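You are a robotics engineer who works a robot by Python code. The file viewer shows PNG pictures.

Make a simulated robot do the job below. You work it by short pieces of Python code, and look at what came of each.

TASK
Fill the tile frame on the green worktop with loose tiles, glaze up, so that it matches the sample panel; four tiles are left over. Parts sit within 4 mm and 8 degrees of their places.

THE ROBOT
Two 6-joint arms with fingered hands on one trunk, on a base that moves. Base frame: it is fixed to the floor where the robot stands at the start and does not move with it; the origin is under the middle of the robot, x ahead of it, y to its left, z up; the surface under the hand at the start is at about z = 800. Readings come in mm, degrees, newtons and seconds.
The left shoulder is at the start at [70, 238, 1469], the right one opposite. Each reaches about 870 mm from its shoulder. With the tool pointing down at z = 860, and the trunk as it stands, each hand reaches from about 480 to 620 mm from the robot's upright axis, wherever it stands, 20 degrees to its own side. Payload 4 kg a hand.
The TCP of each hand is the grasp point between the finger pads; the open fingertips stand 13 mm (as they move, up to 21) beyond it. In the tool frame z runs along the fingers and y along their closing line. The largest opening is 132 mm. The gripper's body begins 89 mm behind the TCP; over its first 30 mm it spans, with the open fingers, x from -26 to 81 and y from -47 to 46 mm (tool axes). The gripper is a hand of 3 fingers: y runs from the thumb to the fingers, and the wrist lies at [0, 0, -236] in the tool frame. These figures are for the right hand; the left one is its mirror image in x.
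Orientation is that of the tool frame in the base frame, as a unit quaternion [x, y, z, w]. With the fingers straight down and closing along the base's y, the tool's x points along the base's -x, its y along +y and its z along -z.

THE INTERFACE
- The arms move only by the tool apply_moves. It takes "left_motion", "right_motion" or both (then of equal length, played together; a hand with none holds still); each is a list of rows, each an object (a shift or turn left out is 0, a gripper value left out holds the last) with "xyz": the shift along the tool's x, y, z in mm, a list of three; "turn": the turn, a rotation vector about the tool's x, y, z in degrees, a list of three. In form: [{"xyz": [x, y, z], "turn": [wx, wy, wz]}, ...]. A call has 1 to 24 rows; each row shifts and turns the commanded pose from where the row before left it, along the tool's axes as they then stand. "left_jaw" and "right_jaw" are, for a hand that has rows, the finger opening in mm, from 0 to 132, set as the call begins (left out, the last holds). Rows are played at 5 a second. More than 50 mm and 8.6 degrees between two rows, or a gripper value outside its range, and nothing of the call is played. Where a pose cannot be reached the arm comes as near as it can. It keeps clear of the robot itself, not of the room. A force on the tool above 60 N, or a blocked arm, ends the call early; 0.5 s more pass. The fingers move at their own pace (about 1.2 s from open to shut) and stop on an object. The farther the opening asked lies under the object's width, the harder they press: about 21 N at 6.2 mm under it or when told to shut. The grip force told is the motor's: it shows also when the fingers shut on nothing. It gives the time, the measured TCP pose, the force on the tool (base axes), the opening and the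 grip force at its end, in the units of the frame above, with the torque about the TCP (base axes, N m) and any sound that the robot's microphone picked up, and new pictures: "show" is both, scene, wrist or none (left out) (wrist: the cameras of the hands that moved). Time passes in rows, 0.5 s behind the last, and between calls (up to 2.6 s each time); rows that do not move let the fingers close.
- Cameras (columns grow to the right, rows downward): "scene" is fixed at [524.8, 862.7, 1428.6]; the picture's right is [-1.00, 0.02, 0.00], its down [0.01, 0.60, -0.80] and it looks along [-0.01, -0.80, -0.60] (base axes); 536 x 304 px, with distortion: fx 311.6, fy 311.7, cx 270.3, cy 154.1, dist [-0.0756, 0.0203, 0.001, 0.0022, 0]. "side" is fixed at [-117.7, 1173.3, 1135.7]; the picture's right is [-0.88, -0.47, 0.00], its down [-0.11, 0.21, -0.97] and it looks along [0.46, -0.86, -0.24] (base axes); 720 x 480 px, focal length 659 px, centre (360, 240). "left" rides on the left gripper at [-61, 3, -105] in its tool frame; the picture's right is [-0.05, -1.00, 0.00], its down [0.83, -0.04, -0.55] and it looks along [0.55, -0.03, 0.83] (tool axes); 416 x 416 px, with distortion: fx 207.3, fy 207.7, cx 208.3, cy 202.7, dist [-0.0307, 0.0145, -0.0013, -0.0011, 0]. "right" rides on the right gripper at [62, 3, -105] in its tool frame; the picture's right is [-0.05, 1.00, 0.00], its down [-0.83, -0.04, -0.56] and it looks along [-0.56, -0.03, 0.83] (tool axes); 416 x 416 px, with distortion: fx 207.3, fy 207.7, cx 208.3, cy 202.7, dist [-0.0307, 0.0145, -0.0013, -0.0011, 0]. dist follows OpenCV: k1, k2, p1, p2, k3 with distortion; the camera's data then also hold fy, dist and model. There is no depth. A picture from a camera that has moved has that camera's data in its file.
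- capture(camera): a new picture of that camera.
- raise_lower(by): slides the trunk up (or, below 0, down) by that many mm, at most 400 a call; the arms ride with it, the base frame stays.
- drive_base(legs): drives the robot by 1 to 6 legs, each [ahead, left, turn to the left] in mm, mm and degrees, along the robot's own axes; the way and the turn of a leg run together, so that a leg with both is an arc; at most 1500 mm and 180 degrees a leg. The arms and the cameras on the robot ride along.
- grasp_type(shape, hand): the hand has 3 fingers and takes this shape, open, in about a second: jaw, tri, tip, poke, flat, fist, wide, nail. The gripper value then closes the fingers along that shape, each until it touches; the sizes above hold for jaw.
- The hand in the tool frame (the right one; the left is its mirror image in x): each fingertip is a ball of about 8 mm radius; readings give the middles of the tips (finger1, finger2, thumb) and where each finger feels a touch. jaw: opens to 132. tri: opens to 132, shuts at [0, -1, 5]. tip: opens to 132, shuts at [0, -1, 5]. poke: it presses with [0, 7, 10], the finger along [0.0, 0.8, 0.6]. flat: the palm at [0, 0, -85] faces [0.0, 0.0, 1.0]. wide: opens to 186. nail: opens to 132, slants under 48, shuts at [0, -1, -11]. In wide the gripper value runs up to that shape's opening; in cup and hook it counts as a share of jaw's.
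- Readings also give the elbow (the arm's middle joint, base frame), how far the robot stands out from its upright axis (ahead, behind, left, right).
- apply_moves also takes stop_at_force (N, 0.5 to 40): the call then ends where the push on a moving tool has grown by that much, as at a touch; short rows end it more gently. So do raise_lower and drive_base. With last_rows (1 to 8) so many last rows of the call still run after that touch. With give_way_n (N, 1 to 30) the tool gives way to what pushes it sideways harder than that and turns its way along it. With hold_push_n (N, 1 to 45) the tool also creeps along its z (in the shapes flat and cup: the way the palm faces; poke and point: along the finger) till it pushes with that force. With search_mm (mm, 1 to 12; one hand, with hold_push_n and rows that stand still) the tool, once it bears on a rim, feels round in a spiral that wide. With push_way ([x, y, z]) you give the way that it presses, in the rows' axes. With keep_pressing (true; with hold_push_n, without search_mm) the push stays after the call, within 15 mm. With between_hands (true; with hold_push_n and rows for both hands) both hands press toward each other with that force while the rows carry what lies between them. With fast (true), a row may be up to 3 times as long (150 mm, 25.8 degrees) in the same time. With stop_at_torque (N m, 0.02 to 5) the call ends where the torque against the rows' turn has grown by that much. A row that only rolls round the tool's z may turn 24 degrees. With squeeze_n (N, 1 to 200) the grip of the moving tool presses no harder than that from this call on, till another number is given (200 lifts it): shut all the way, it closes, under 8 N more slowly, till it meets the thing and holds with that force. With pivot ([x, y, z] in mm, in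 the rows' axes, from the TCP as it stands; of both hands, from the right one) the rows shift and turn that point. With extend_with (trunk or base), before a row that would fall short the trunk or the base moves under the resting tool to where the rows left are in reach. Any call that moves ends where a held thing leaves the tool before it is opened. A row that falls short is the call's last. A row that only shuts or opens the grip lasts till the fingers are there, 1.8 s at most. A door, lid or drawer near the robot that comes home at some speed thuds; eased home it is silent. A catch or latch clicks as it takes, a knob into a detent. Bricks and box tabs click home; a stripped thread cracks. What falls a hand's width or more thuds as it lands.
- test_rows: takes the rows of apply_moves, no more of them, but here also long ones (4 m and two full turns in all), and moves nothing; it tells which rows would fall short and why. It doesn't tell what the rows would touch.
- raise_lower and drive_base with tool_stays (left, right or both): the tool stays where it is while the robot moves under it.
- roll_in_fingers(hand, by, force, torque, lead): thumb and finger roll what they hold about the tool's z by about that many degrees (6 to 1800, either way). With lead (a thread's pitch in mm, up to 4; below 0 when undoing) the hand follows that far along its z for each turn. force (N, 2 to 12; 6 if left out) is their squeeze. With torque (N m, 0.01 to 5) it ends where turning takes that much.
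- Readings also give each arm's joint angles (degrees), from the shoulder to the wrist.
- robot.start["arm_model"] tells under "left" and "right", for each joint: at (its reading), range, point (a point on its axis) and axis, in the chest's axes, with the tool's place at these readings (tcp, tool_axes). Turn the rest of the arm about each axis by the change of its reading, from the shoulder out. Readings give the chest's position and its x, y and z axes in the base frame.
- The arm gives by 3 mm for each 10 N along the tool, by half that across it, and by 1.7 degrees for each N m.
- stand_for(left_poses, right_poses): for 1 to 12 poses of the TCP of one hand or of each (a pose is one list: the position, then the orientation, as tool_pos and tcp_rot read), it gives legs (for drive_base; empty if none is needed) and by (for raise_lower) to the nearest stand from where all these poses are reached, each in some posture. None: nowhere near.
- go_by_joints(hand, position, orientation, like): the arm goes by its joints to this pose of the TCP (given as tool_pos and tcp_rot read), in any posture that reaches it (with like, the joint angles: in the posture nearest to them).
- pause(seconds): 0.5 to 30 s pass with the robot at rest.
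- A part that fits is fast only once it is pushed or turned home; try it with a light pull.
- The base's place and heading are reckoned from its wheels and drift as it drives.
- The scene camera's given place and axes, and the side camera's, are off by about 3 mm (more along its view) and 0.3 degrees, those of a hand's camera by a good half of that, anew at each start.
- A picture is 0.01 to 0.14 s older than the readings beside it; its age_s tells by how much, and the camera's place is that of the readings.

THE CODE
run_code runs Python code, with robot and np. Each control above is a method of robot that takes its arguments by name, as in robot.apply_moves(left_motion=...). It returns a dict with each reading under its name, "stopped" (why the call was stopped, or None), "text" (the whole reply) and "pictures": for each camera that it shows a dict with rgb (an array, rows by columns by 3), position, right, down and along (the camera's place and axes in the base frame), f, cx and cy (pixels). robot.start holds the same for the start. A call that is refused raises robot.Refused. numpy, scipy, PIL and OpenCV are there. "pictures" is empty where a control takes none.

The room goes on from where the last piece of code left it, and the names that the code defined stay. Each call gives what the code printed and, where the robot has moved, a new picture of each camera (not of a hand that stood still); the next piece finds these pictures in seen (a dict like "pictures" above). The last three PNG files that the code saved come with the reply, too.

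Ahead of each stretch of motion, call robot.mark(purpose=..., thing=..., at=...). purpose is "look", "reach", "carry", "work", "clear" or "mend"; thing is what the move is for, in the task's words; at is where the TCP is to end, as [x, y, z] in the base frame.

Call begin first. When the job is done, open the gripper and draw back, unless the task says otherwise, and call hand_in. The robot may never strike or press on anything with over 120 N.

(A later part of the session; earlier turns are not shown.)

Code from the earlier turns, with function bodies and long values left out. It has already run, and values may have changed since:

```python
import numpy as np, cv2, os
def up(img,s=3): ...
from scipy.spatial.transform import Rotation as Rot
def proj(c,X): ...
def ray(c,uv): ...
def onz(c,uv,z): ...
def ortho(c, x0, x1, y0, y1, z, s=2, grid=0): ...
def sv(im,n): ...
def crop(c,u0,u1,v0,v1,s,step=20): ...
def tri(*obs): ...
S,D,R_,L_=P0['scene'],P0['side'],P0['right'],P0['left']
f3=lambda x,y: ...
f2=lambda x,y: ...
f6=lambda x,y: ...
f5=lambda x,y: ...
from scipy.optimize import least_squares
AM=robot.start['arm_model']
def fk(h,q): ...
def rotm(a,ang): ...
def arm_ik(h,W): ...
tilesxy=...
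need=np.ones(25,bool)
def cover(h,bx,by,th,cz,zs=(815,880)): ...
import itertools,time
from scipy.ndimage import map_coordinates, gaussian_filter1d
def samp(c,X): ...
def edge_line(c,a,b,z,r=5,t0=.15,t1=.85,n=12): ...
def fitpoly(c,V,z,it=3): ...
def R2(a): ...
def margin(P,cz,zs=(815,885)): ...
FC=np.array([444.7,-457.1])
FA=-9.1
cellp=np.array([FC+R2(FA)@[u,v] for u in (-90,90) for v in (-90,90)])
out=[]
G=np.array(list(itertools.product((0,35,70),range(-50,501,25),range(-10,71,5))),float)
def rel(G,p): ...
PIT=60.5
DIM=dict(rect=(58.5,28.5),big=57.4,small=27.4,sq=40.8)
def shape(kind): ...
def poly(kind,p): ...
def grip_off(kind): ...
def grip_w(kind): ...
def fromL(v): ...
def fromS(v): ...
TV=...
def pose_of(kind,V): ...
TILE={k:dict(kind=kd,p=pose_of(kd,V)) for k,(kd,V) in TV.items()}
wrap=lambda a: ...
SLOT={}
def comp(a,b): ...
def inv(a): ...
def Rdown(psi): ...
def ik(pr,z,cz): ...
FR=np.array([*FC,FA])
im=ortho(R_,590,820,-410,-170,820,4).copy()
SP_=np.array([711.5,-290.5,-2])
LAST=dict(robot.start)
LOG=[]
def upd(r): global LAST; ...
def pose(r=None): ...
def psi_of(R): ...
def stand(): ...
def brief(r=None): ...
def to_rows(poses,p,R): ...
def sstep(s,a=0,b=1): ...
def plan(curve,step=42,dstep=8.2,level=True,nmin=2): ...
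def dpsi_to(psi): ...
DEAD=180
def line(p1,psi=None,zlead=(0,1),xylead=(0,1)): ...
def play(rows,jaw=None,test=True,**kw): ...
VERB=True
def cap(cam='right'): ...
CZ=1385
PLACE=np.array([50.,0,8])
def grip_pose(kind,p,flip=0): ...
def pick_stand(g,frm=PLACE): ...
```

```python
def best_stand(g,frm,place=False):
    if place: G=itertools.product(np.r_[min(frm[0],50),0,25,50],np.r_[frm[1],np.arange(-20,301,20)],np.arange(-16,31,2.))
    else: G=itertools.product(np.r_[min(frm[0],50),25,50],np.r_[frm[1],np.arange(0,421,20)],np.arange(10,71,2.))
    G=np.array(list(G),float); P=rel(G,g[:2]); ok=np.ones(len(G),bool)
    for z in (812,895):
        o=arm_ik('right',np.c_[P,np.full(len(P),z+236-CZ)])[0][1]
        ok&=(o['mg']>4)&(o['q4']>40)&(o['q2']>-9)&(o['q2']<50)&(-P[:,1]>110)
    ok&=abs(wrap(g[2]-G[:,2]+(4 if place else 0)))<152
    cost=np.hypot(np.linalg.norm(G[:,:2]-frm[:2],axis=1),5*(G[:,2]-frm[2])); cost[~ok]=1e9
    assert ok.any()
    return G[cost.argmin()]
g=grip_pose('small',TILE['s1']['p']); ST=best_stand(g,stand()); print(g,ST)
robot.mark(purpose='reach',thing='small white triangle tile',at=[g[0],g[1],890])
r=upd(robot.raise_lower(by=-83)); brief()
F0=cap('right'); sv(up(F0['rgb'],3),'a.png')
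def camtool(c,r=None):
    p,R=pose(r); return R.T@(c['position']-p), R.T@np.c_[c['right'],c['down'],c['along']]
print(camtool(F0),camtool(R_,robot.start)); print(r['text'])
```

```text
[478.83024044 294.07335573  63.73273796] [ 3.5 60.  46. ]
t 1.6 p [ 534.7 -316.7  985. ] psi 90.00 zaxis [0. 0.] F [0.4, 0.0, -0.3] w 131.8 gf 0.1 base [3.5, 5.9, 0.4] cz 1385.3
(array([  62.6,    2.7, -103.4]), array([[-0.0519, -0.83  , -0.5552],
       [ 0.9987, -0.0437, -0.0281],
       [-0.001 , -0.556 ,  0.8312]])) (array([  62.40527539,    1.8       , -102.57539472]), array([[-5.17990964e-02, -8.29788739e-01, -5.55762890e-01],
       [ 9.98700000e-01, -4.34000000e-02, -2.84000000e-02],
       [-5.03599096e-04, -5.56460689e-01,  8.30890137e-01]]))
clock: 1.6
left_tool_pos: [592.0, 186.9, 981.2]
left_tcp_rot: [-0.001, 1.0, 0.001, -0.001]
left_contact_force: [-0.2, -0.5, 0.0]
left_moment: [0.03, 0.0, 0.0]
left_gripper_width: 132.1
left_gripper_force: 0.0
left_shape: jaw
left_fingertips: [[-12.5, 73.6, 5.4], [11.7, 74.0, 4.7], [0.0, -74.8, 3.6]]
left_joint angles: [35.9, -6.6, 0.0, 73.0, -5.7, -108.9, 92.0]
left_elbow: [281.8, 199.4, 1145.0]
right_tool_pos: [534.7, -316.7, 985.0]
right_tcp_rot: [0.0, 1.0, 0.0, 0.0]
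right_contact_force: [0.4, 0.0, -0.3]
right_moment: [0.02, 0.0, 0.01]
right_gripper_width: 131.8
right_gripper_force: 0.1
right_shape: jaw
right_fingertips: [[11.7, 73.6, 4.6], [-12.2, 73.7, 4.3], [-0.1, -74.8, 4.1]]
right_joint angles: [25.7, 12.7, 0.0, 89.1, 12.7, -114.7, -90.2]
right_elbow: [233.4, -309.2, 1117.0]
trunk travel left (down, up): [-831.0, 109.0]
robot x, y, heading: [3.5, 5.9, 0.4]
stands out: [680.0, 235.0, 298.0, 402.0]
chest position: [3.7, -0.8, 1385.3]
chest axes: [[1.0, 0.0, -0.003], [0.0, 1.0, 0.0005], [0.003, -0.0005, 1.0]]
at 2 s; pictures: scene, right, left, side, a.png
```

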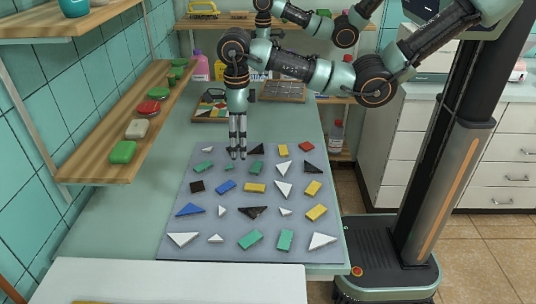

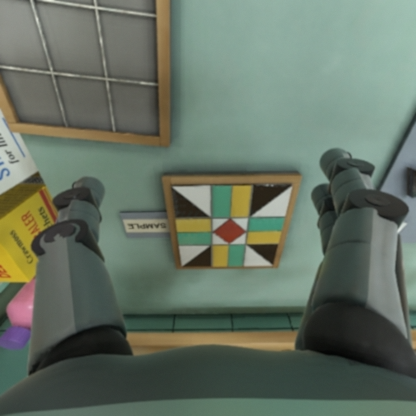

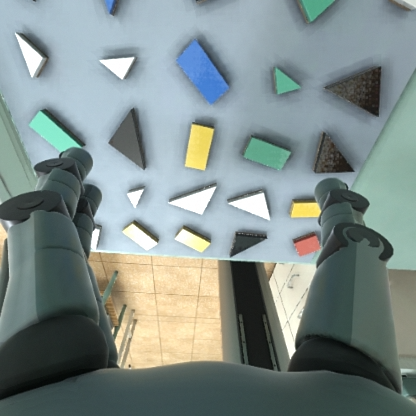

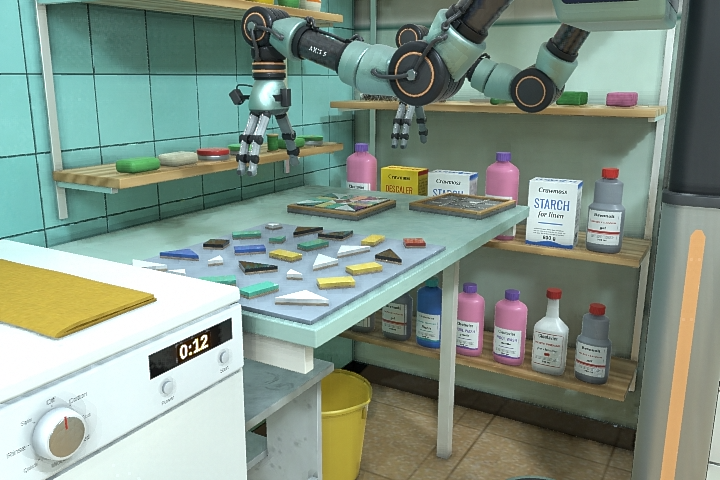

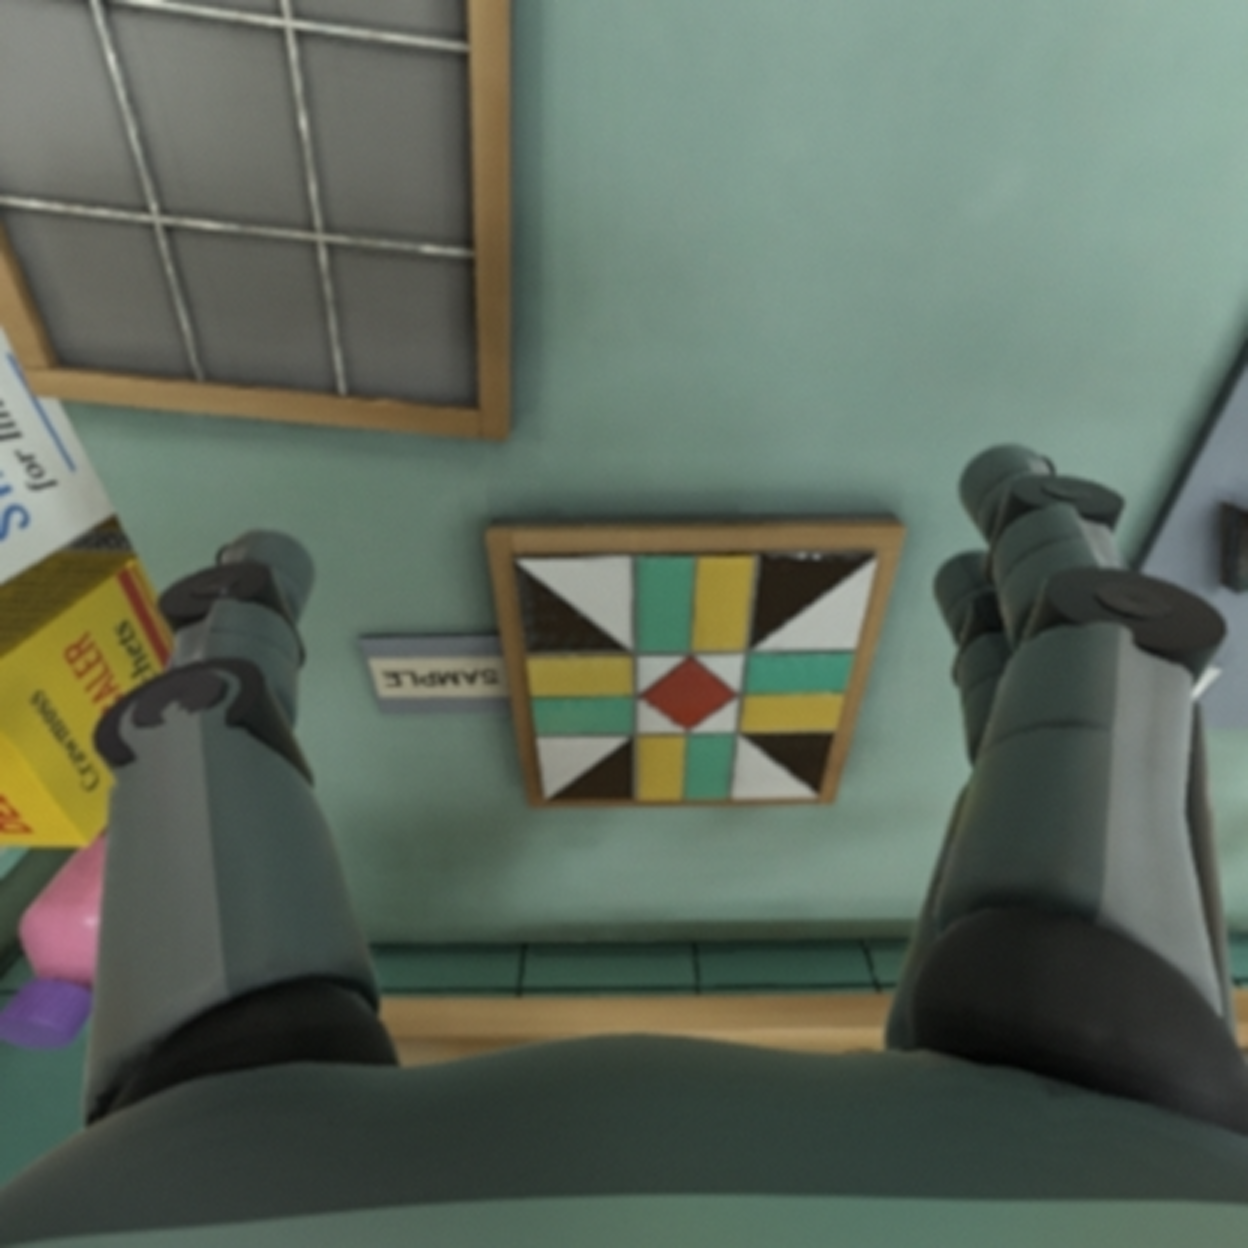

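```python
L1=seen['left']
print(F0['position'],R_['position'],seen['right']['position'],L1['position'],L_['position'])
for i in range(3):
    r=robot.capture(camera='right'); c=r['pictures']['right']; print(r.get('clock'),c['position'],c['along'],r.get('right_tool_pos'),np.abs(c['rgb'].astype(int)-F0['rgb']).mean())
def ridge_line(c,a,b,z,r=4,n=24):
    a=np.array(a,float);b=np.array(b,float);d=(b-a)/np.linalg.norm(b-a);nn=np.array([d[1],-d[0]])
    s=np.arange(-r,r+.01,.1); p=a+np.linspace(0,1,n)[:,None]*(b-a); X=p[:,None]+s[None,:,None]*nn; X=np.concatenate([X,np.full(X.shape[:2]+(1,),z)],-1)
    col,ok=samp(c,X); g=gaussian_filter1d(col.mean(-1),5,axis=1); k=g.argmax(1); ok=ok.all(1)&(k>0)&(k<len(s)-1)
    return (p+s[k][:,None]*nn)[ok]
def crossings(c,z):
    Ls={}
    for ax in (0,1):
        for sg in (1,-1):
            a=[sg*PIT/2,-80] if ax==0 else [-45,sg*PIT/2]; b=[sg*PIT/2,80] if ax==0 else [80,sg*PIT/2]
            p=ridge_line(c,comp(FR,(*a,0))[:2],comp(FR,(*b,0))[:2],z)
            vx,vy,x0,y0=cv2.fitLine(p.astype(np.float32),cv2.DIST_HUBER,0,.01,.01).ravel(); Ls[ax,sg]=(np.array([vy,-vx]),vy*x0-vx*y0)
    return np.array([np.linalg.solve([Ls[0,a][0],Ls[1,b][0]],[Ls[0,a][1],Ls[1,b][1]]) for a,b in ((1,1),(1,-1),(-1,-1),(-1,1))])
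for c in (R_,F0):
    X=crossings(c,813); print(X.round(1).tolist(),np.linalg.norm(X-np.roll(X,1,0),axis=1).round(2))
for z in (811,813,815,817):
    d=[]
    for k in ('s1','s2','s3','g1','y2','w1','w2'):
        V0=fitpoly(L_,poly(TILE[k]['kind'],TILE[k]['p']),z); V1=fitpoly(L1,V0,z); d.append(V1.mean(0)-V0.mean(0))
        if z==815: print(k,np.linalg.norm(V1-np.roll(V1,1,0),axis=1).round(1))
    print(z,np.round(d,1).tolist())
sv(ortho(F0,400,580,-590,-330,813,5,10),'a.png')
```

```text
[ 472.1 -314.  1088.4] [ 472.7 -313.8 1170. ] [ 472.1 -314.  1088.4] [ 652.1  188.5 1086.6] [ 654.2  189.4 1169. ]
None [ 472.1 -314.  1088.4] [ 0.5552 -0.0281 -0.8312] None 9.238491201306706
None [ 472.1 -314.  1088.4] [ 0.5552 -0.0281 -0.8312] None 1.164782883382643
None [ 472.1 -314.  1088.4] [ 0.5552 -0.0281 -0.8312] None 9.031899115507889
[[479.20001220703125, -431.70001220703125], [470.0, -491.79998779296875], [410.1000061035156, -482.5], [419.29998779296875, -422.5]] [60.61 60.84 60.6  60.69]
[[478.8999938964844, -431.5], [469.70001220703125, -491.70001220703125], [410.0, -482.3999938964844], [419.0, -422.29998779296875]] [60.62 60.83 60.41 60.83]
811 [[-3.799999952316284, -0.4000000059604645], [-2.5, -0.5], [-2.799999952316284, 0.10000000149011612], [-3.200000047683716, -1.7999999523162842], [-2.799999952316284, -1.100000023841858], [-3.700000047683716, -1.600000023841858], [-3.4000000953674316, -1.0]]
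813 [[-3.4000000953674316, -0.699999988079071], [-2.5, -0.5], [-2.9000000953674316, -0.20000000298023224], [-3.0, -1.600000023841858], [-2.5999999046325684, -1.100000023841858], [-3.299999952316284, -1.399999976158142], [-3.0999999046325684, -1.0]]
s1 [42.8 29.6 30. ]
s2 [40.6 28.9 28.6]
s3 [40.5 29.3 28. ]
g1 [59.  29.9 59.1 28.3]
y2 [58.7 28.8 58.9 28.9]
w1 [83.5 58.7 59.1]
w2 [84.2 59.7 58.8]
815 [[-3.0999999046325684, -0.800000011920929], [-2.4000000953674316, -0.699999988079071], [-2.9000000953674316, -0.5], [-2.799999952316284, -1.5], [-2.5, -1.2000000476837158], [-3.0, -1.2999999523162842], [-2.799999952316284, -1.0]]
817 [[-2.700000047683716, -1.0], [-2.4000000953674316, -0.8999999761581421], [-2.799999952316284, -0.800000011920929], [-2.700000047683716, -1.2999999523162842], [-2.299999952316284, -1.2000000476837158], [-2.700000047683716, -1.100000023841858], [-2.5, -1.0]]
at 2 s; pictures: a.png
```

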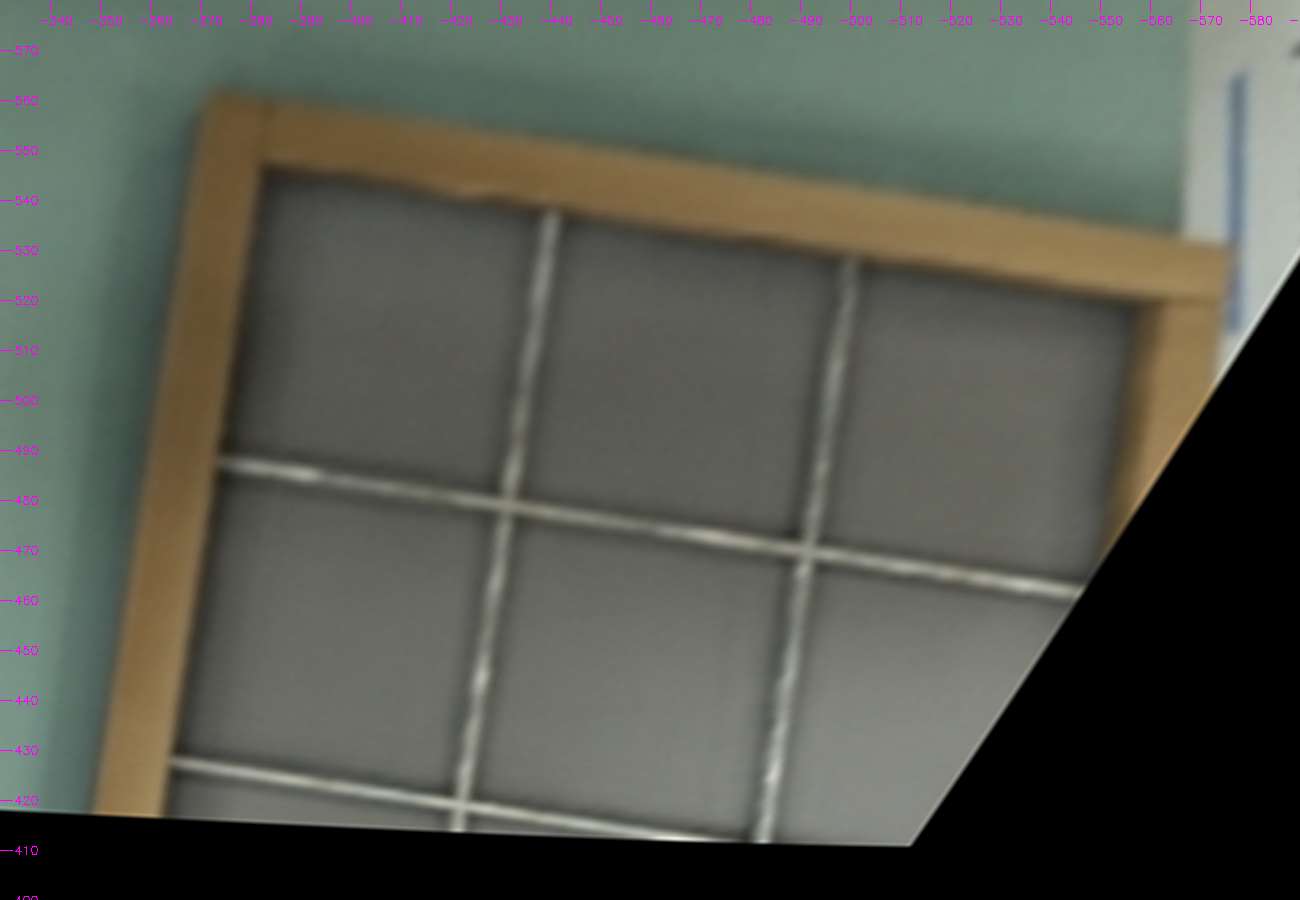

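```python
def leg_to(st,arc=True):
    d=comp(inv(stand()),st); th=np.radians(d[2])
    if arc and abs(th)>1e-3:
        V=np.array([[np.sin(th),-(1-np.cos(th))],[1-np.cos(th),np.sin(th)]])/th; d[:2]=np.linalg.solve(V,d[:2])
    return d.round(1).tolist()
leg=leg_to(ST); print(leg)
r=upd(robot.drive_base(legs=[leg])); brief(); print(r['text'][-600:])
Fd=cap('right')
rows=plan(line([g[0],g[1],890],g[2])); print(len(rows))
print(robot.test_rows(right_motion=rows)['text'])
```

```text
[21.9, 51.1, 45.6]
t 4.3 p [601.1 210.4 982.7] psi 135.54 zaxis [-0.11 -0.04] F [0.6, 0.5, -0.4] w 131.8 gf 0.0 base [-1.4, 52.9, 45.5] cz 1384.9
 [-0.387, 0.922, 0.0, -0.001]
right_contact_force: [0.6, 0.5, -0.4]
right_moment: [0.02, -0.01, -0.01]
right_gripper_width: 131.8
right_gripper_force: 0.0
right_shape: jaw
right_fingertips: [[11.7, 73.6, 4.6], [-12.2, 73.7, 4.3], [-0.1, -74.8, 4.1]]
right_joint angles: [25.7, 12.7, 0.0, 89.0, 12.6, -114.6, -90.2]
right_elbow: [382.9, 2.7, 1119.0]
trunk travel left (down, up): [-831.0, 109.0]
robot x, y, heading: [-1.4, 52.9, 45.5]
stands out: [679.0, 257.0, 297.0, 403.0]
chest position: [5.5, 55.3, 1384.9]
chest axes: [[0.7013, 0.7129, -0.0028], [-0.7129, 0.7013, 0.0014], [0.0029, 0.001, 1.0]]
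10
right hand would fall short: row 10 (row 10: the arm would meet the robot's body; short by 5.0 mm and 2.0 degrees; the last pose is in reach with the trunk moved by 50.0 mm; with extend_with the robot looks for a place from which the rows are in reach)
right fingertips at the last pose, as now bent (base frame): [[500.0, 366.0, 887.0], [521.0, 356.0, 887.0], [444.0, 227.0, 888.0]]
at 4 s; pictures: scene, right, left, side
```

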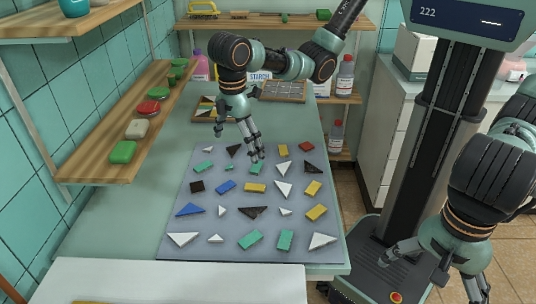

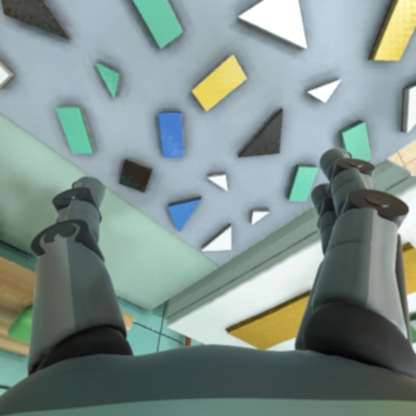

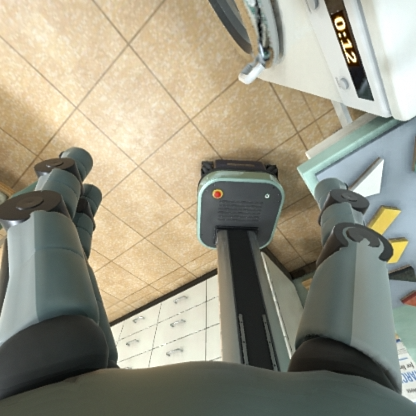

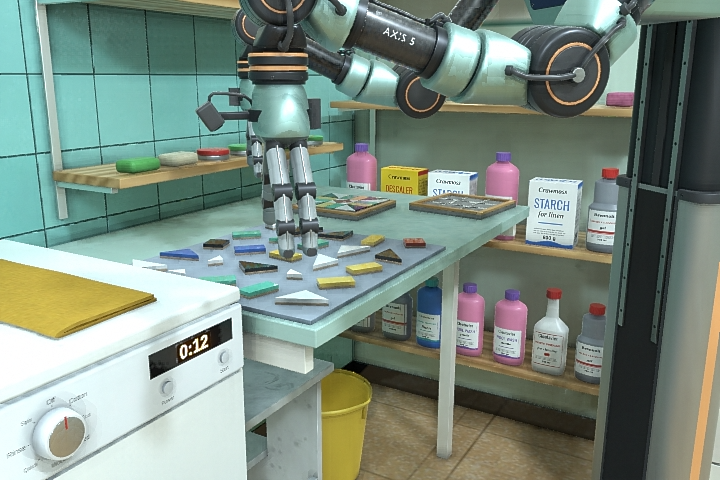

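```python
def stand():
    a=np.array(LAST['chest axes']); return np.array([LAST['chest position'][0],LAST['chest position'][1],np.degrees(np.arctan2(a[0,1],a[0,0]))])
def test_pose(p,psi):
    p0,R0=pose(); d=dpsi_to(psi); ps0=psi_of(R0)
    rows=to_rows([(p0+(np.array(p)-p0)*s,Rdown(ps0+d*s)) for s in (.33,.66,1)],p0,R0)
    return robot.test_rows(right_motion=rows)['text'].split('\n')[0][:200]
print(stand())
for z in (890,870,850,830,812):
    print(z,ik(comp(inv(stand()),g),z,CZ)[0],test_pose([g[0],g[1],z],g[2]))
for xr in (300,400,500,570):
  for yr in (-220,-200,-180,-160):
    gw=comp(stand(),(xr,yr,20)); print(xr,yr,[(ik((xr,yr,20),z,CZ)[0][1],'short' in test_pose([gw[0],gw[1],z],gw[2])) for z in (812,880)])
```

```text
[ 5.5        55.3        45.46995908]
890 [  17.   -10.1    0.    84.1   -9.8 -101.3  -17.2] right hand would fall short: row 3 (row 3: the arm would meet the robot's body; short by 6.0 mm and 2.0 degrees; the last pose is in reach with the trunk moved by 50.0 mm; with extend_with the robot l
870 [ 16.7  -9.7   0.   80.9  -9.3 -97.9 -16.7] every row is in reach
850 [ 16.6  -9.2   0.   77.4  -8.8 -94.4 -16.3] every row is in reach
830 [ 16.8  -8.8   0.   73.5  -8.4 -90.7 -15.8] every row is in reach
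812 [ 17.2  -8.4   0.   69.7  -8.  -87.4 -15.4] every row is in reach
300 -220 [(np.float64(-4.1), False), (np.float64(-5.6), False)]
300 -200 [(np.float64(-8.9), False), (np.float64(-12.1), True)]
300 -180 [(np.float64(-13.6), True), (np.float64(-18.5), True)]
300 -160 [(np.float64(-18.2), True), (np.float64(-24.8), True)]
400 -220 [(np.float64(-3.0), False), (np.float64(-3.8), False)]
400 -200 [(np.float64(-6.5), False), (np.float64(-8.1), False)]
400 -180 [(np.float64(-10.0), False), (np.float64(-12.4), True)]
400 -160 [(np.float64(-13.3), True), (np.float64(-16.6), True)]
500 -220 [(np.float64(-2.2), False), (np.float64(-2.6), False)]
500 -200 [(np.float64(-4.7), False), (np.float64(-5.6), False)]
500 -180 [(np.float64(-7.3), False), (np.float64(-8.5), False)]
500 -160 [(np.float64(-9.7), True), (np.float64(-11.4), True)]
570 -220 [(np.float64(-1.8), False), (np.float64(-2.0), False)]
570 -200 [(np.float64(-3.8), False), (np.float64(-4.3), False)]
570 -180 [(np.float64(-5.8), False), (np.float64(-6.7), False)]
570 -160 [(np.float64(-7.8), False), (np.float64(-8.9), False)]
at 4 s; pictures: scene, side
```

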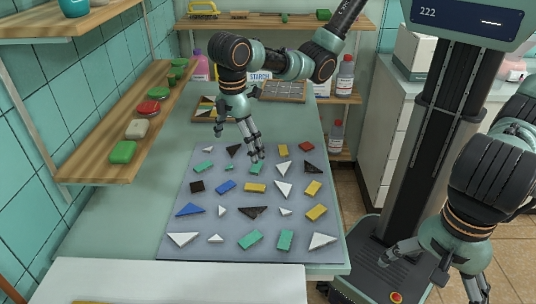

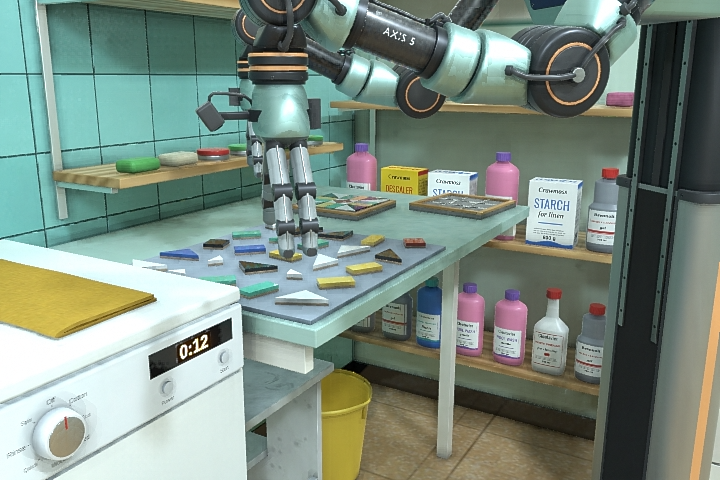

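```python
def hover(g,z,off=15): return np.r_[g[:2]-off*Rdown(g[2])[:2,0],z]
VERB=False
def play(rows,jaw=None,test=True,**kw):
    if test:
        t=robot.test_rows(right_motion=rows[:24])['text']
        if 'short' in t: raise RuntimeError(t[:400])
    for i in range(0,len(rows),24):
        a=dict(right_motion=rows[i:i+24],**kw)
        if jaw is not None: a['right_jaw']=float(jaw)
        r=upd(robot.apply_moves(**a))
        if r['stopped']: break
    return r
h=hover(g,862)
robot.mark(purpose='reach',thing='small white triangle tile',at=h.round().tolist())
r=play(plan(line(h,g[2])),jaw=24); brief(); print(h,g[2],r['right_fingertips'])
H1=cap(); print(camtool(H1))
sv(up(H1['rgb'],3),'a.png')
```

```text
t 7.3 p [490.1 287.9 863.2] psi 63.65 zaxis [0. 0.] F [-0.1, -0.4, 0.0] w 23.6 gf 0.1 base [-1.4, 53.0, 45.5] cz 1384.3
[492.28133216 287.43497254 862.        ] 63.732737963865645 [[12.0, 20.8, 5.1], [-11.8, 20.1, 5.0], [0.2, -20.8, 3.2]]
(array([  62.86737393,    3.00886935, -104.5       ]), array([[-0.05128989, -0.83054222, -0.55462526],
       [ 0.99862125, -0.04336897, -0.02726144],
       [-0.0014    , -0.5553    ,  0.8317    ]]))
at 7 s; pictures: scene, right, side, a.png
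```

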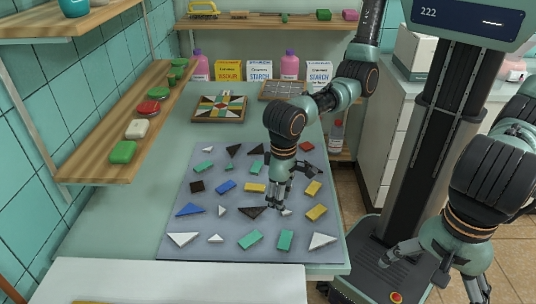

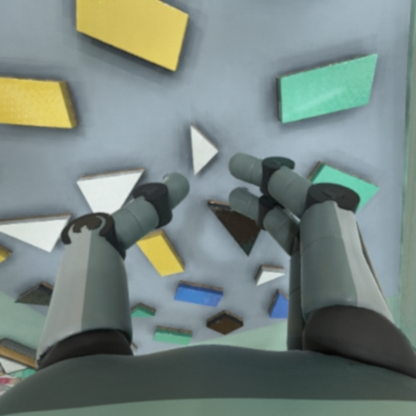

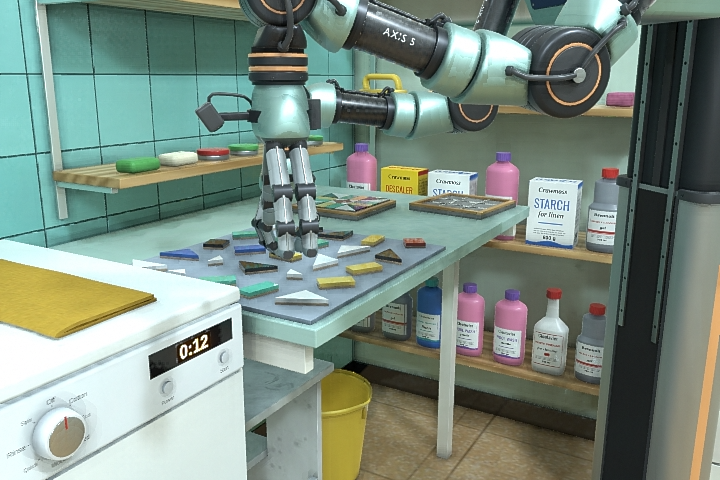

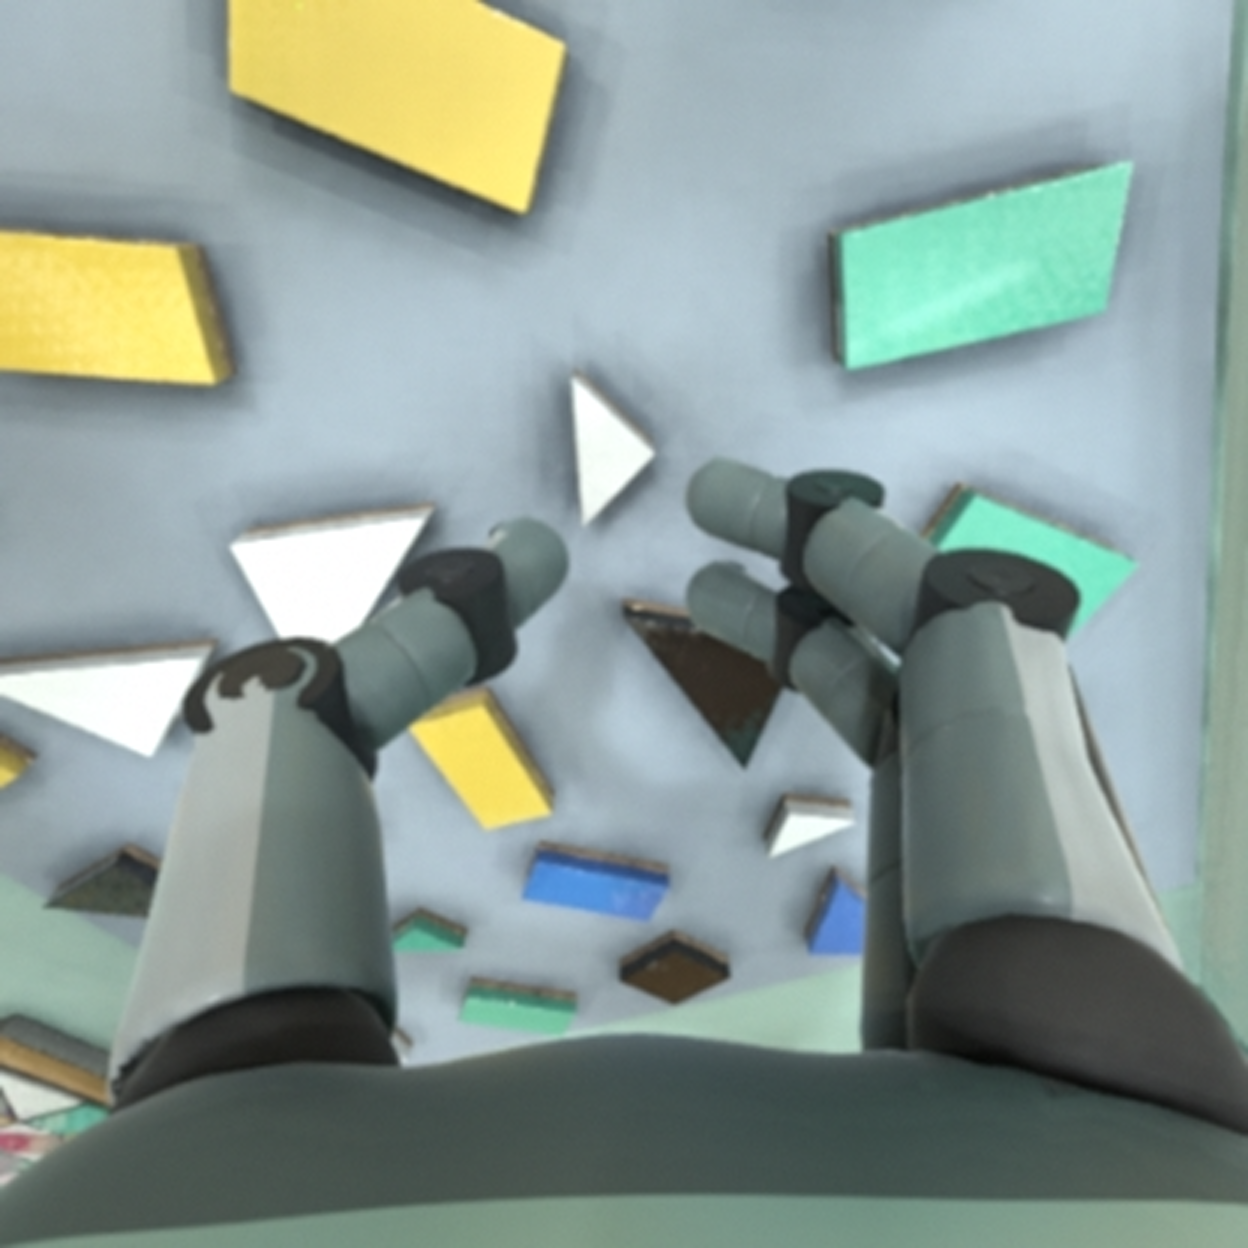

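```python
CT_R=Rot.from_matrix(np.array([[-0.0517,-0.8301,-0.5552],[0.9987,-0.0435,-0.0279],[-0.001,-0.5559,0.8312]])).as_matrix(); CT_p=np.array([62.3,2.8,-104.5])
def toolcam(c):
    d=dict(c); d['position']=CT_p.copy(); d['right'],d['down'],d['along']=CT_R.T.copy(); return d
def ball_outline(c,ctr,rad=8,n=60):
    v=np.array(ctr)-c['position']; D=np.linalg.norm(v); v/=D; a=np.cross(v,[0,1,0.]); a/=np.linalg.norm(a); b=np.cross(v,a); t=np.linspace(0,2*np.pi,n)
    sa=rad/D; return proj(c,c['position']+D*(np.sqrt(1-sa*sa)*v+sa*(np.outer(np.cos(t),a)+np.outer(np.sin(t),b))))
def overlay(c,curves,box=None,s=4,closed=True,dots=None):
    u0,u1,v0,v1=box or (0,416,0,416); im=up(c['rgb'][v0:v1,u0:u1],s).copy()
    for uv in curves:
        q=((np.array(uv)-[u0,v0]+.5)*s-.5); cv2.polylines(im,[(q*16).round().astype(np.int32)],closed,(255,0,255),1,cv2.LINE_AA,4)
    if dots is not None:
        for q in (np.array(dots)-[u0,v0]+.5)*s-.5: cv2.circle(im,tuple((q*16).round().astype(int)),24,(0,255,255),-1,cv2.LINE_AA,4)
    return im
tc=toolcam(H1)
sv(overlay(tc,[ball_outline(tc,t) for t in LAST['right_fingertips']],(140,290,110,230),8),'a.png')
tc0=toolcam(Fd)
sv(np.hstack([overlay(tc0,[ball_outline(tc0,t) for t in robot.start['right_fingertips']],b,8) for b in ((55,125,140,230),(295,365,140,230))]),'b.png')
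```

```text
at 7 s; pictures: a.png, b.png
```

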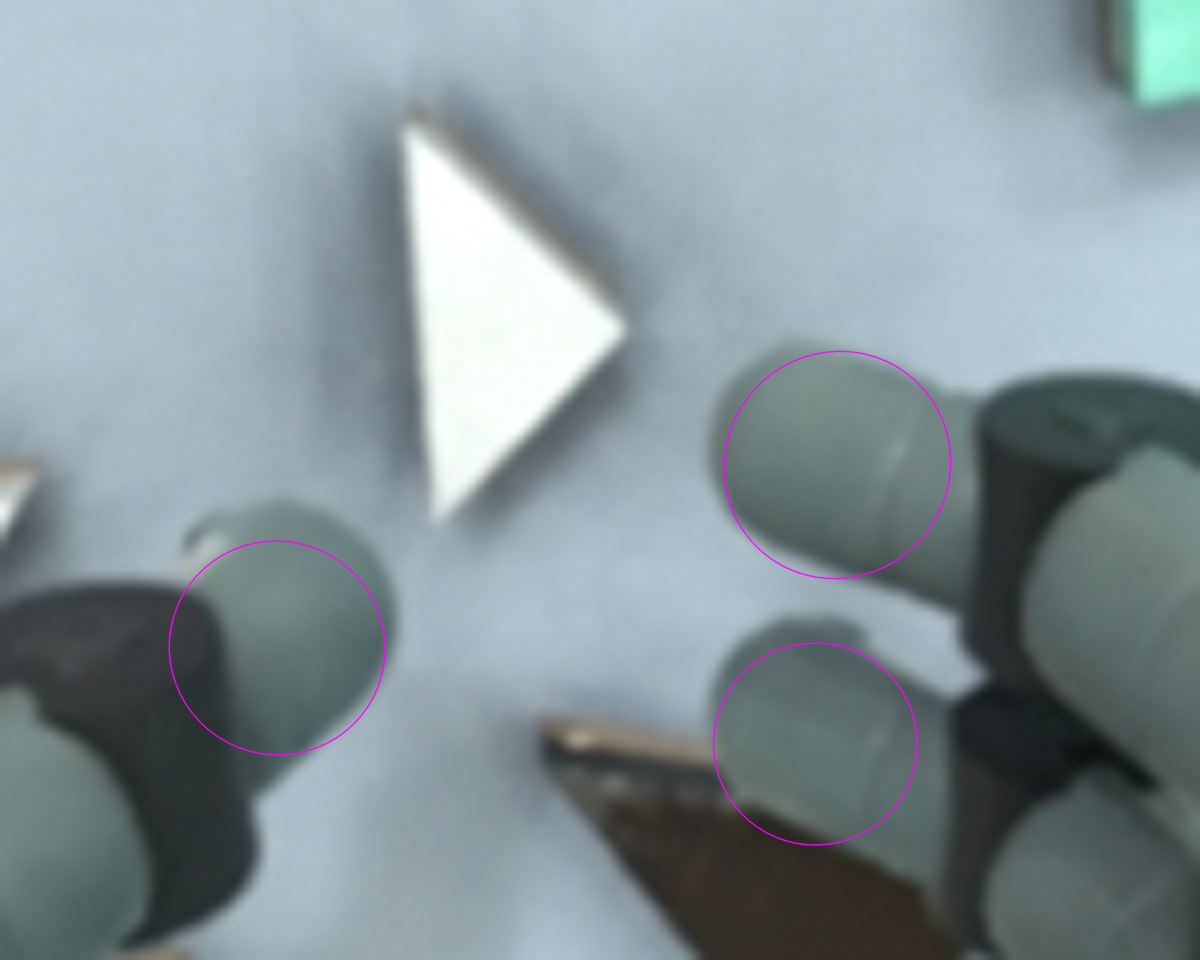

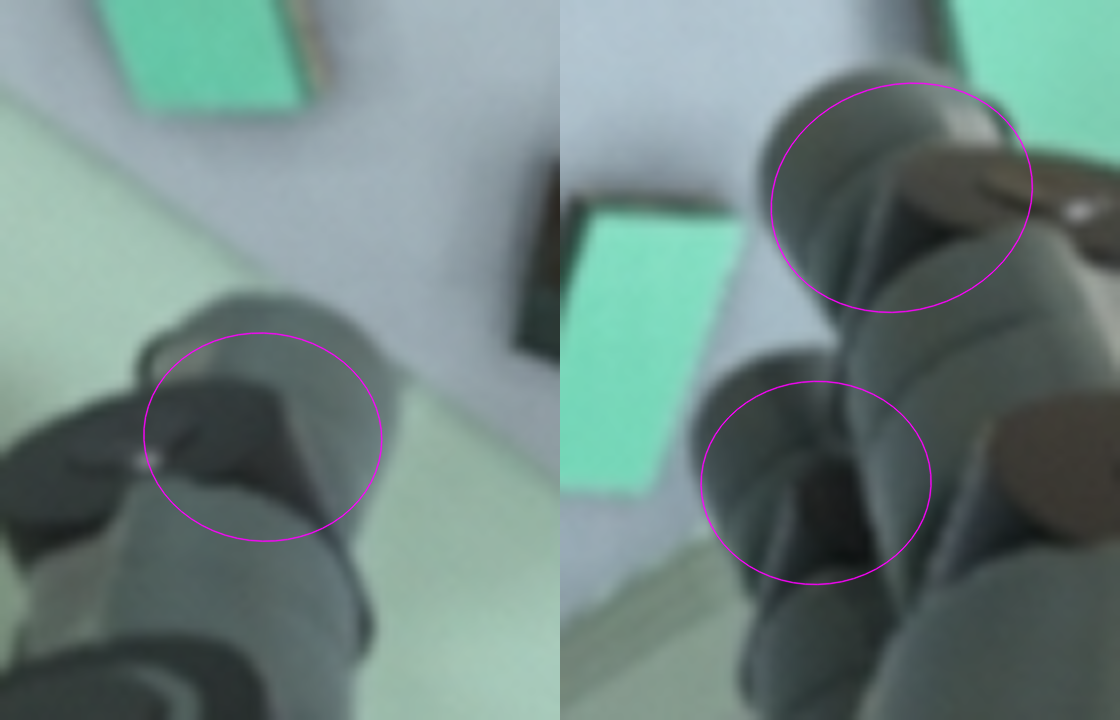

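```python
def pix(c,uv):
    im=c['rgb'].astype(np.float32); sh=uv.shape[:-1]
    return np.stack([map_coordinates(im[...,k],[uv[...,1].ravel(),uv[...,0].ravel()],order=3,mode='nearest') for k in range(3)],-1).reshape(sh+(3,))
def arc_pts(c,ctr,a0,a1,rad):
    uv0=proj(c,np.array(ctr))+[0,-2.5]; o=ball_outline(c,ctr,rad); r0=np.linalg.norm(o-o.mean(0),axis=1).mean()
    A=np.radians(np.linspace(a0,a1,14)); d=np.c_[np.cos(A),-np.sin(A)]; s=np.arange(r0-4,r0+4,.1)
    col=pix(c,uv0+d[:,None]*s[None,:,None]); gq=np.linalg.norm(gaussian_filter1d(col,5,axis=1,order=1),axis=-1)
    return uv0+d*s[gq.argmax(1)][:,None]
tn=LAST['right_fingertips']; tw=robot.start['right_fingertips']; tcF=toolcam(F0)
OB=[(tc,tn[0],0,arc_pts(tc,tn[0],130,250,8)),(tc,tn[1],0,arc_pts(tc,tn[1],125,200,8)),(tc,tn[2],1,arc_pts(tc,tn[2],-45,85,9)),
    (tcF,tw[0],0,arc_pts(tcF,tw[0],80,205,8)),(tcF,tw[1],0,arc_pts(tcF,tw[1],90,200,8)),(tcF,tw[2],1,arc_pts(tcF,tw[2],-20,100,9))]
def res(x):
    o=[]
    for c,t,th,uv in OB:
        r=ray(c,uv); r/=np.linalg.norm(r,axis=1)[:,None]; v=np.array(t)-x[:3]; o.append(np.linalg.norm(np.cross(r,v),axis=1)-x[3+th])
    return np.concatenate(o+[(x[:3]-[62.3,2.8,-104.5])/4])
s=least_squares(res,[62,3,-105,8,9],loss='soft_l1',f_scale=.3); print(s.x,s.fun[:-3].reshape(6,-1).round(1))
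CT_p=s.x[:3].copy(); RF,RT=s.x[3:]
tc=toolcam(H1)
# tile tops in tool axes, for several assumed depths
def w2t(V,z):
    p,R=pose(); return (np.c_[V,np.full(len(V),z)]-p)@R
for zt in (46,48,50):
    for k in ('s1','g3','y3','y4'):
        try:
            V=fitpoly(tc,w2t(poly(TILE[k]['kind'],TILE[k]['p']),815)[:,:2],zt); print(zt,k,V.mean(0).round(1),w2t(TILE[k]['p'][None,:2],815).round(1),np.linalg.norm(V-np.roll(V,1,0),axis=1).round(1))
        except Exception as e: pass
sv(ortho(tc,-90,120,-130,130,48,4,10)[:,::-1].copy(),'a.png')
```

```text
[  61.22624781    3.16602277 -106.32384194    8.18927632    9.2183308 ] [[-0.5 -0.3  0.   0.2  0.2  0.4  0.4  0.5  0.4  0.5  0.4  0.3  0.3  0.3]
 [-0.   0.  -0.1 -0.1 -0.1 -0.1 -0.1 -0.2 -0.3 -0.4 -0.5 -0.7  1.4  0.8]
 [-0.4 -0.4 -0.4 -0.2 -0.   0.   0.1  0.2  0.1  0.1  0.  -0.  -0.   0. ]
 [-0.6 -0.6 -0.6 -0.5 -0.4 -0.4 -0.3 -0.2 -0.2 -0.1 -0.1 -0.1 -0.1 -0.1]
 [ 0.7  0.5  0.5  0.5  0.5  0.5  0.4  0.4  0.2  0.1 -0.1 -0.3 -0.5 -0.6]
 [-0.2 -0.2 -0.1  0.1  0.1  0.1  0.1  0.2  0.1  0.2  0.1  0.1 -0.  -0. ]]
46 s1 [11.   1.2] [[12.8  1.2 48.2]] [31.6 24.1 19.6]
46 g3 [43.5 79.6] [[49.  84.2 48.2]] [58.1 28.4 57.7 28.7]
48 s1 [10.6  1.1] [[12.8  1.2 48.2]] [32.3 25.  19.2]
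48 g3 [43.2 80.7] [[49.  84.2 48.2]] [58.8 28.7 58.6 29.2]
50 s1 [11.4  0.4] [[12.8  1.2 48.2]] [36.  30.3 18. ]
50 g3 [46.2 81.1] [[49.  84.2 48.2]] [59.7 21.8 59.3 23.9]
at 7 s; pictures: a.png
```

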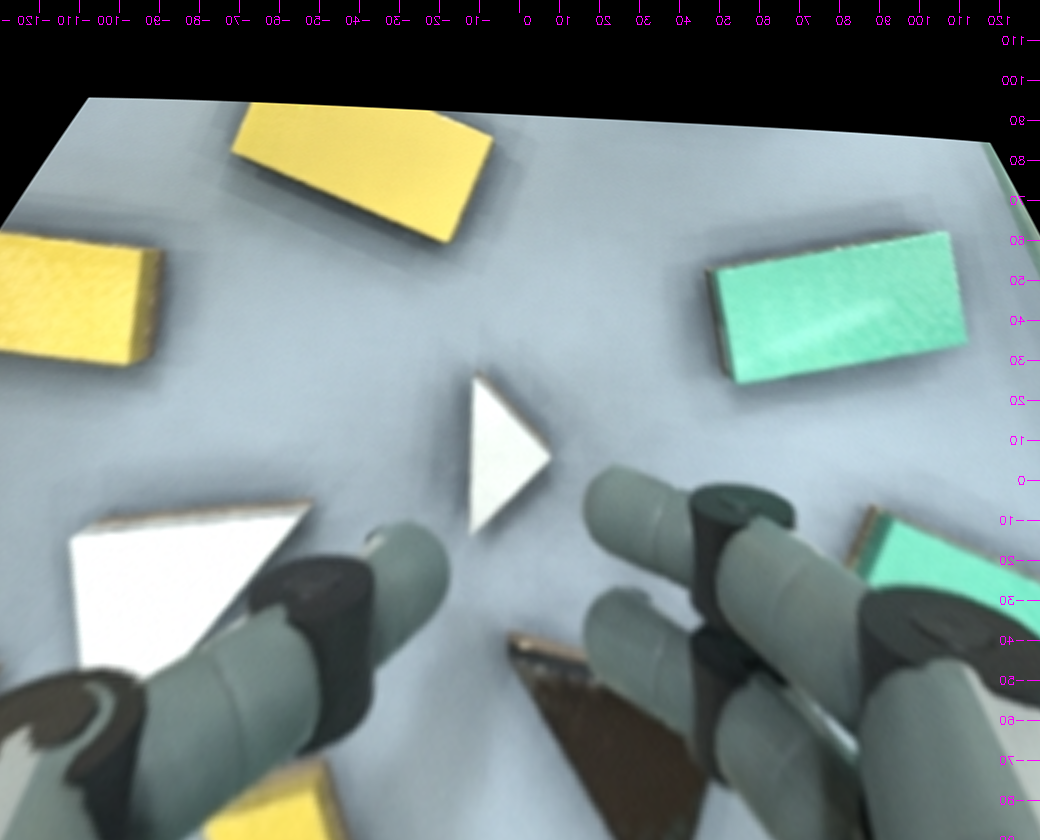

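```python
ML=np.array([[0,1,0],[1,0,0],[0,0,-1.]])   # tool axes -> level hand axes (X closing line, Y camera side, Z up)
def lcam(c):
    d=dict(c); d['position']=ML@CT_p; d['right'],d['down'],d['along']=(ML@CT_R).T.copy()
    from scipy.ndimage import spline_filter
    d['spl']=[spline_filter(c['rgb'][...,k].astype(np.float64),3) for k in range(3)]; return d
def pix(c,uv):
    sh=uv.shape[:-1]; co=[uv[...,1].ravel(),uv[...,0].ravel()]
    return np.stack([map_coordinates(c['spl'][k],co,order=3,mode='nearest',prefilter=False) for k in range(3)],-1).reshape(sh+(3,))
def hand2d():
    p,R=pose(); return np.array([p[0],p[1],psi_of(R)])
def P3(V,z): V=np.asarray(V,float); return np.concatenate([V,np.full(V.shape[:-1]+(1,),z)],-1)
def edge_samples(V,sp=1.5,m=2.5,which=None):
    P=[];N=[];I=[]
    for i in range(len(V)):
        if which is not None and i not in which: continue
        a,b=V[i],V[(i+1)%len(V)]; Ln=np.linalg.norm(b-a); d=(b-a)/Ln; t=np.linspace(m,Ln-m,int((Ln-2*m)/sp)+1)
        P.append(a+t[:,None]*d); N.append(np.tile([d[1],-d[0]],(len(t),1))); I.append(np.full(len(t),i))
    return np.vstack(P),np.vstack(N),np.concatenate(I)
def tf(p,V): return V@R2(p[2]).T+np.array(p[:2])
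def coarse(c,kind,p,z,rng=14,da=(-6,-3,0,3,6)):
    P,N,_=edge_samples(shape(kind),3); best=(-1,None)
    sh=np.array(list(itertools.product(np.arange(-rng,rng+.1,1.),repeat=2)))
    for a in da:
        q=np.array(p)+[0,0,a]; Pw=tf(q,P)[None]+sh[:,None]; Nw=N@R2(q[2]).T
        ci=pix(c,proj(c,P3(Pw-1.2*Nw,z))); co=pix(c,proj(c,P3(Pw+1.2*Nw,z)))
        sc=np.minimum(np.linalg.norm(ci-co,axis=-1),90).mean(1)-.7*np.linalg.norm(ci-ci.mean(1,keepdims=True),axis=-1).mean(1)
        if sc.max()>best[0] or best[1] is None: best=(sc.max(),q+[*sh[sc.argmax()],0])
    return best[1]
def find_edges(c,Pw,Nw,z,r):
    s=np.arange(-r-.5,r+.51,.1); X=Pw[:,None]+s[None,:,None]*Nw[:,None]
    X=P3(X,z) if np.isscalar(z) else np.concatenate([X,np.broadcast_to(np.asarray(z)[:,None,None],X.shape[:2]+(1,))],-1)
    uv=proj(c,X); col=pix(c,uv); gq=np.linalg.norm(gaussian_filter1d(col,2.5,axis=1,order=1,mode='nearest'),axis=-1)[:,5:-5]*10; s=s[5:-5]
    k=gq.argmax(1); ok=(k>0)&(k<len(s)-1)&(uv.min((1,2))>2)&(uv.max((1,2))<413)
    return s[k],gq.max(1),ok,col
def fit_tile(c,kind,p,z,mask=None,rs=(2.5,1.5,1.2),which=None,grow=True,ret=False):
    P,N,I=edge_samples(shape(kind),which=which); p=np.array(p,float); gr=0
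    for r in rs:
        Pw=tf(p,P); Nw=N@R2(p[2]).T; Pw=Pw+gr*Nw; d,gq,ok,_=find_edges(c,Pw,Nw,z,r); Q=Pw+d[:,None]*Nw
        if mask is not None: ok&=~inmask(mask,proj(c,P3(Pw,z)))
        ok&=gq>8
        def res(x): return np.r_[((Q-tf(x,P))*(N@R2(x[2]).T)).sum(1)[ok]-x[3],x[3]*(1 if grow else 100)]
        s=least_squares(res,np.r_[p,gr],loss='cauchy',f_scale=.25); p=s.x[:3]; gr=s.x[3]
    e=s.fun[:-1]; info=dict(grow=round(gr,2),n=int(ok.sum()),edge={int(i):round(float(np.median(e[I[ok]==i])),2) for i in np.unique(I[ok])},rms=round(float(np.median(abs(e))),2))
    return (p,info,Q[ok]) if ret else (p,info)
def inmask(mask,uv):
    u=np.clip(uv.round().astype(int),0,415); return mask[u[...,1],u[...,0]]>0
c=lcam(H1); ZT=815-pose()[0][2]
for k in ('s1','g3','y4','w2'):
    kd=TILE[k]['kind']; p=coarse(c,kd,comp(inv(hand2d()),TILE[k]['p']),ZT); p,info=fit_tile(c,kd,p,ZT); print(k,p.round(2),comp(inv(hand2d()),TILE[k]['p']).round(1),info); TILE[k]['pl']=p
sv(overlay(c,[proj(c,P3(poly(TILE[k]['kind'],TILE[k]['pl']),z)) for k in ('s1','g3','y4','w2') for z in (ZT,ZT-10)],(60,400,0,260),4),'a.png')
```

```text
s1 [-5.3   5.71 -1.12] [ 1.2 12.8  0.1] {'grow': np.float64(0.35), 'n': 53, 'edge': {0: -0.0, 1: 0.0, 2: 0.0}, 'rms': 0.01}
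g3 [ 80.77  43.16 -80.04] [ 84.2  49.  -80.1] {'grow': np.float64(0.16), 'n': 104, 'edge': {0: -0.05, 1: 0.01, 2: -0.02, 3: 0.01}, 'rms': 0.09}
y4 [ -39.5    84.02 -113.22] [ -34.5   90.5 -112.7] {'grow': np.float64(0.31), 'n': 63, 'edge': {0: 0.01, 1: 0.0, 2: 0.0, 3: 0.01}, 'rms': 0.0}
w2 [-91.52 -31.89 140.33] [-84.3 -25.3 142.3] {'grow': np.float64(0.41), 'n': 100, 'edge': {0: 0.0, 1: -0.01, 2: -0.01}, 'rms': 0.09}
at 7 s; pictures: a.png
```

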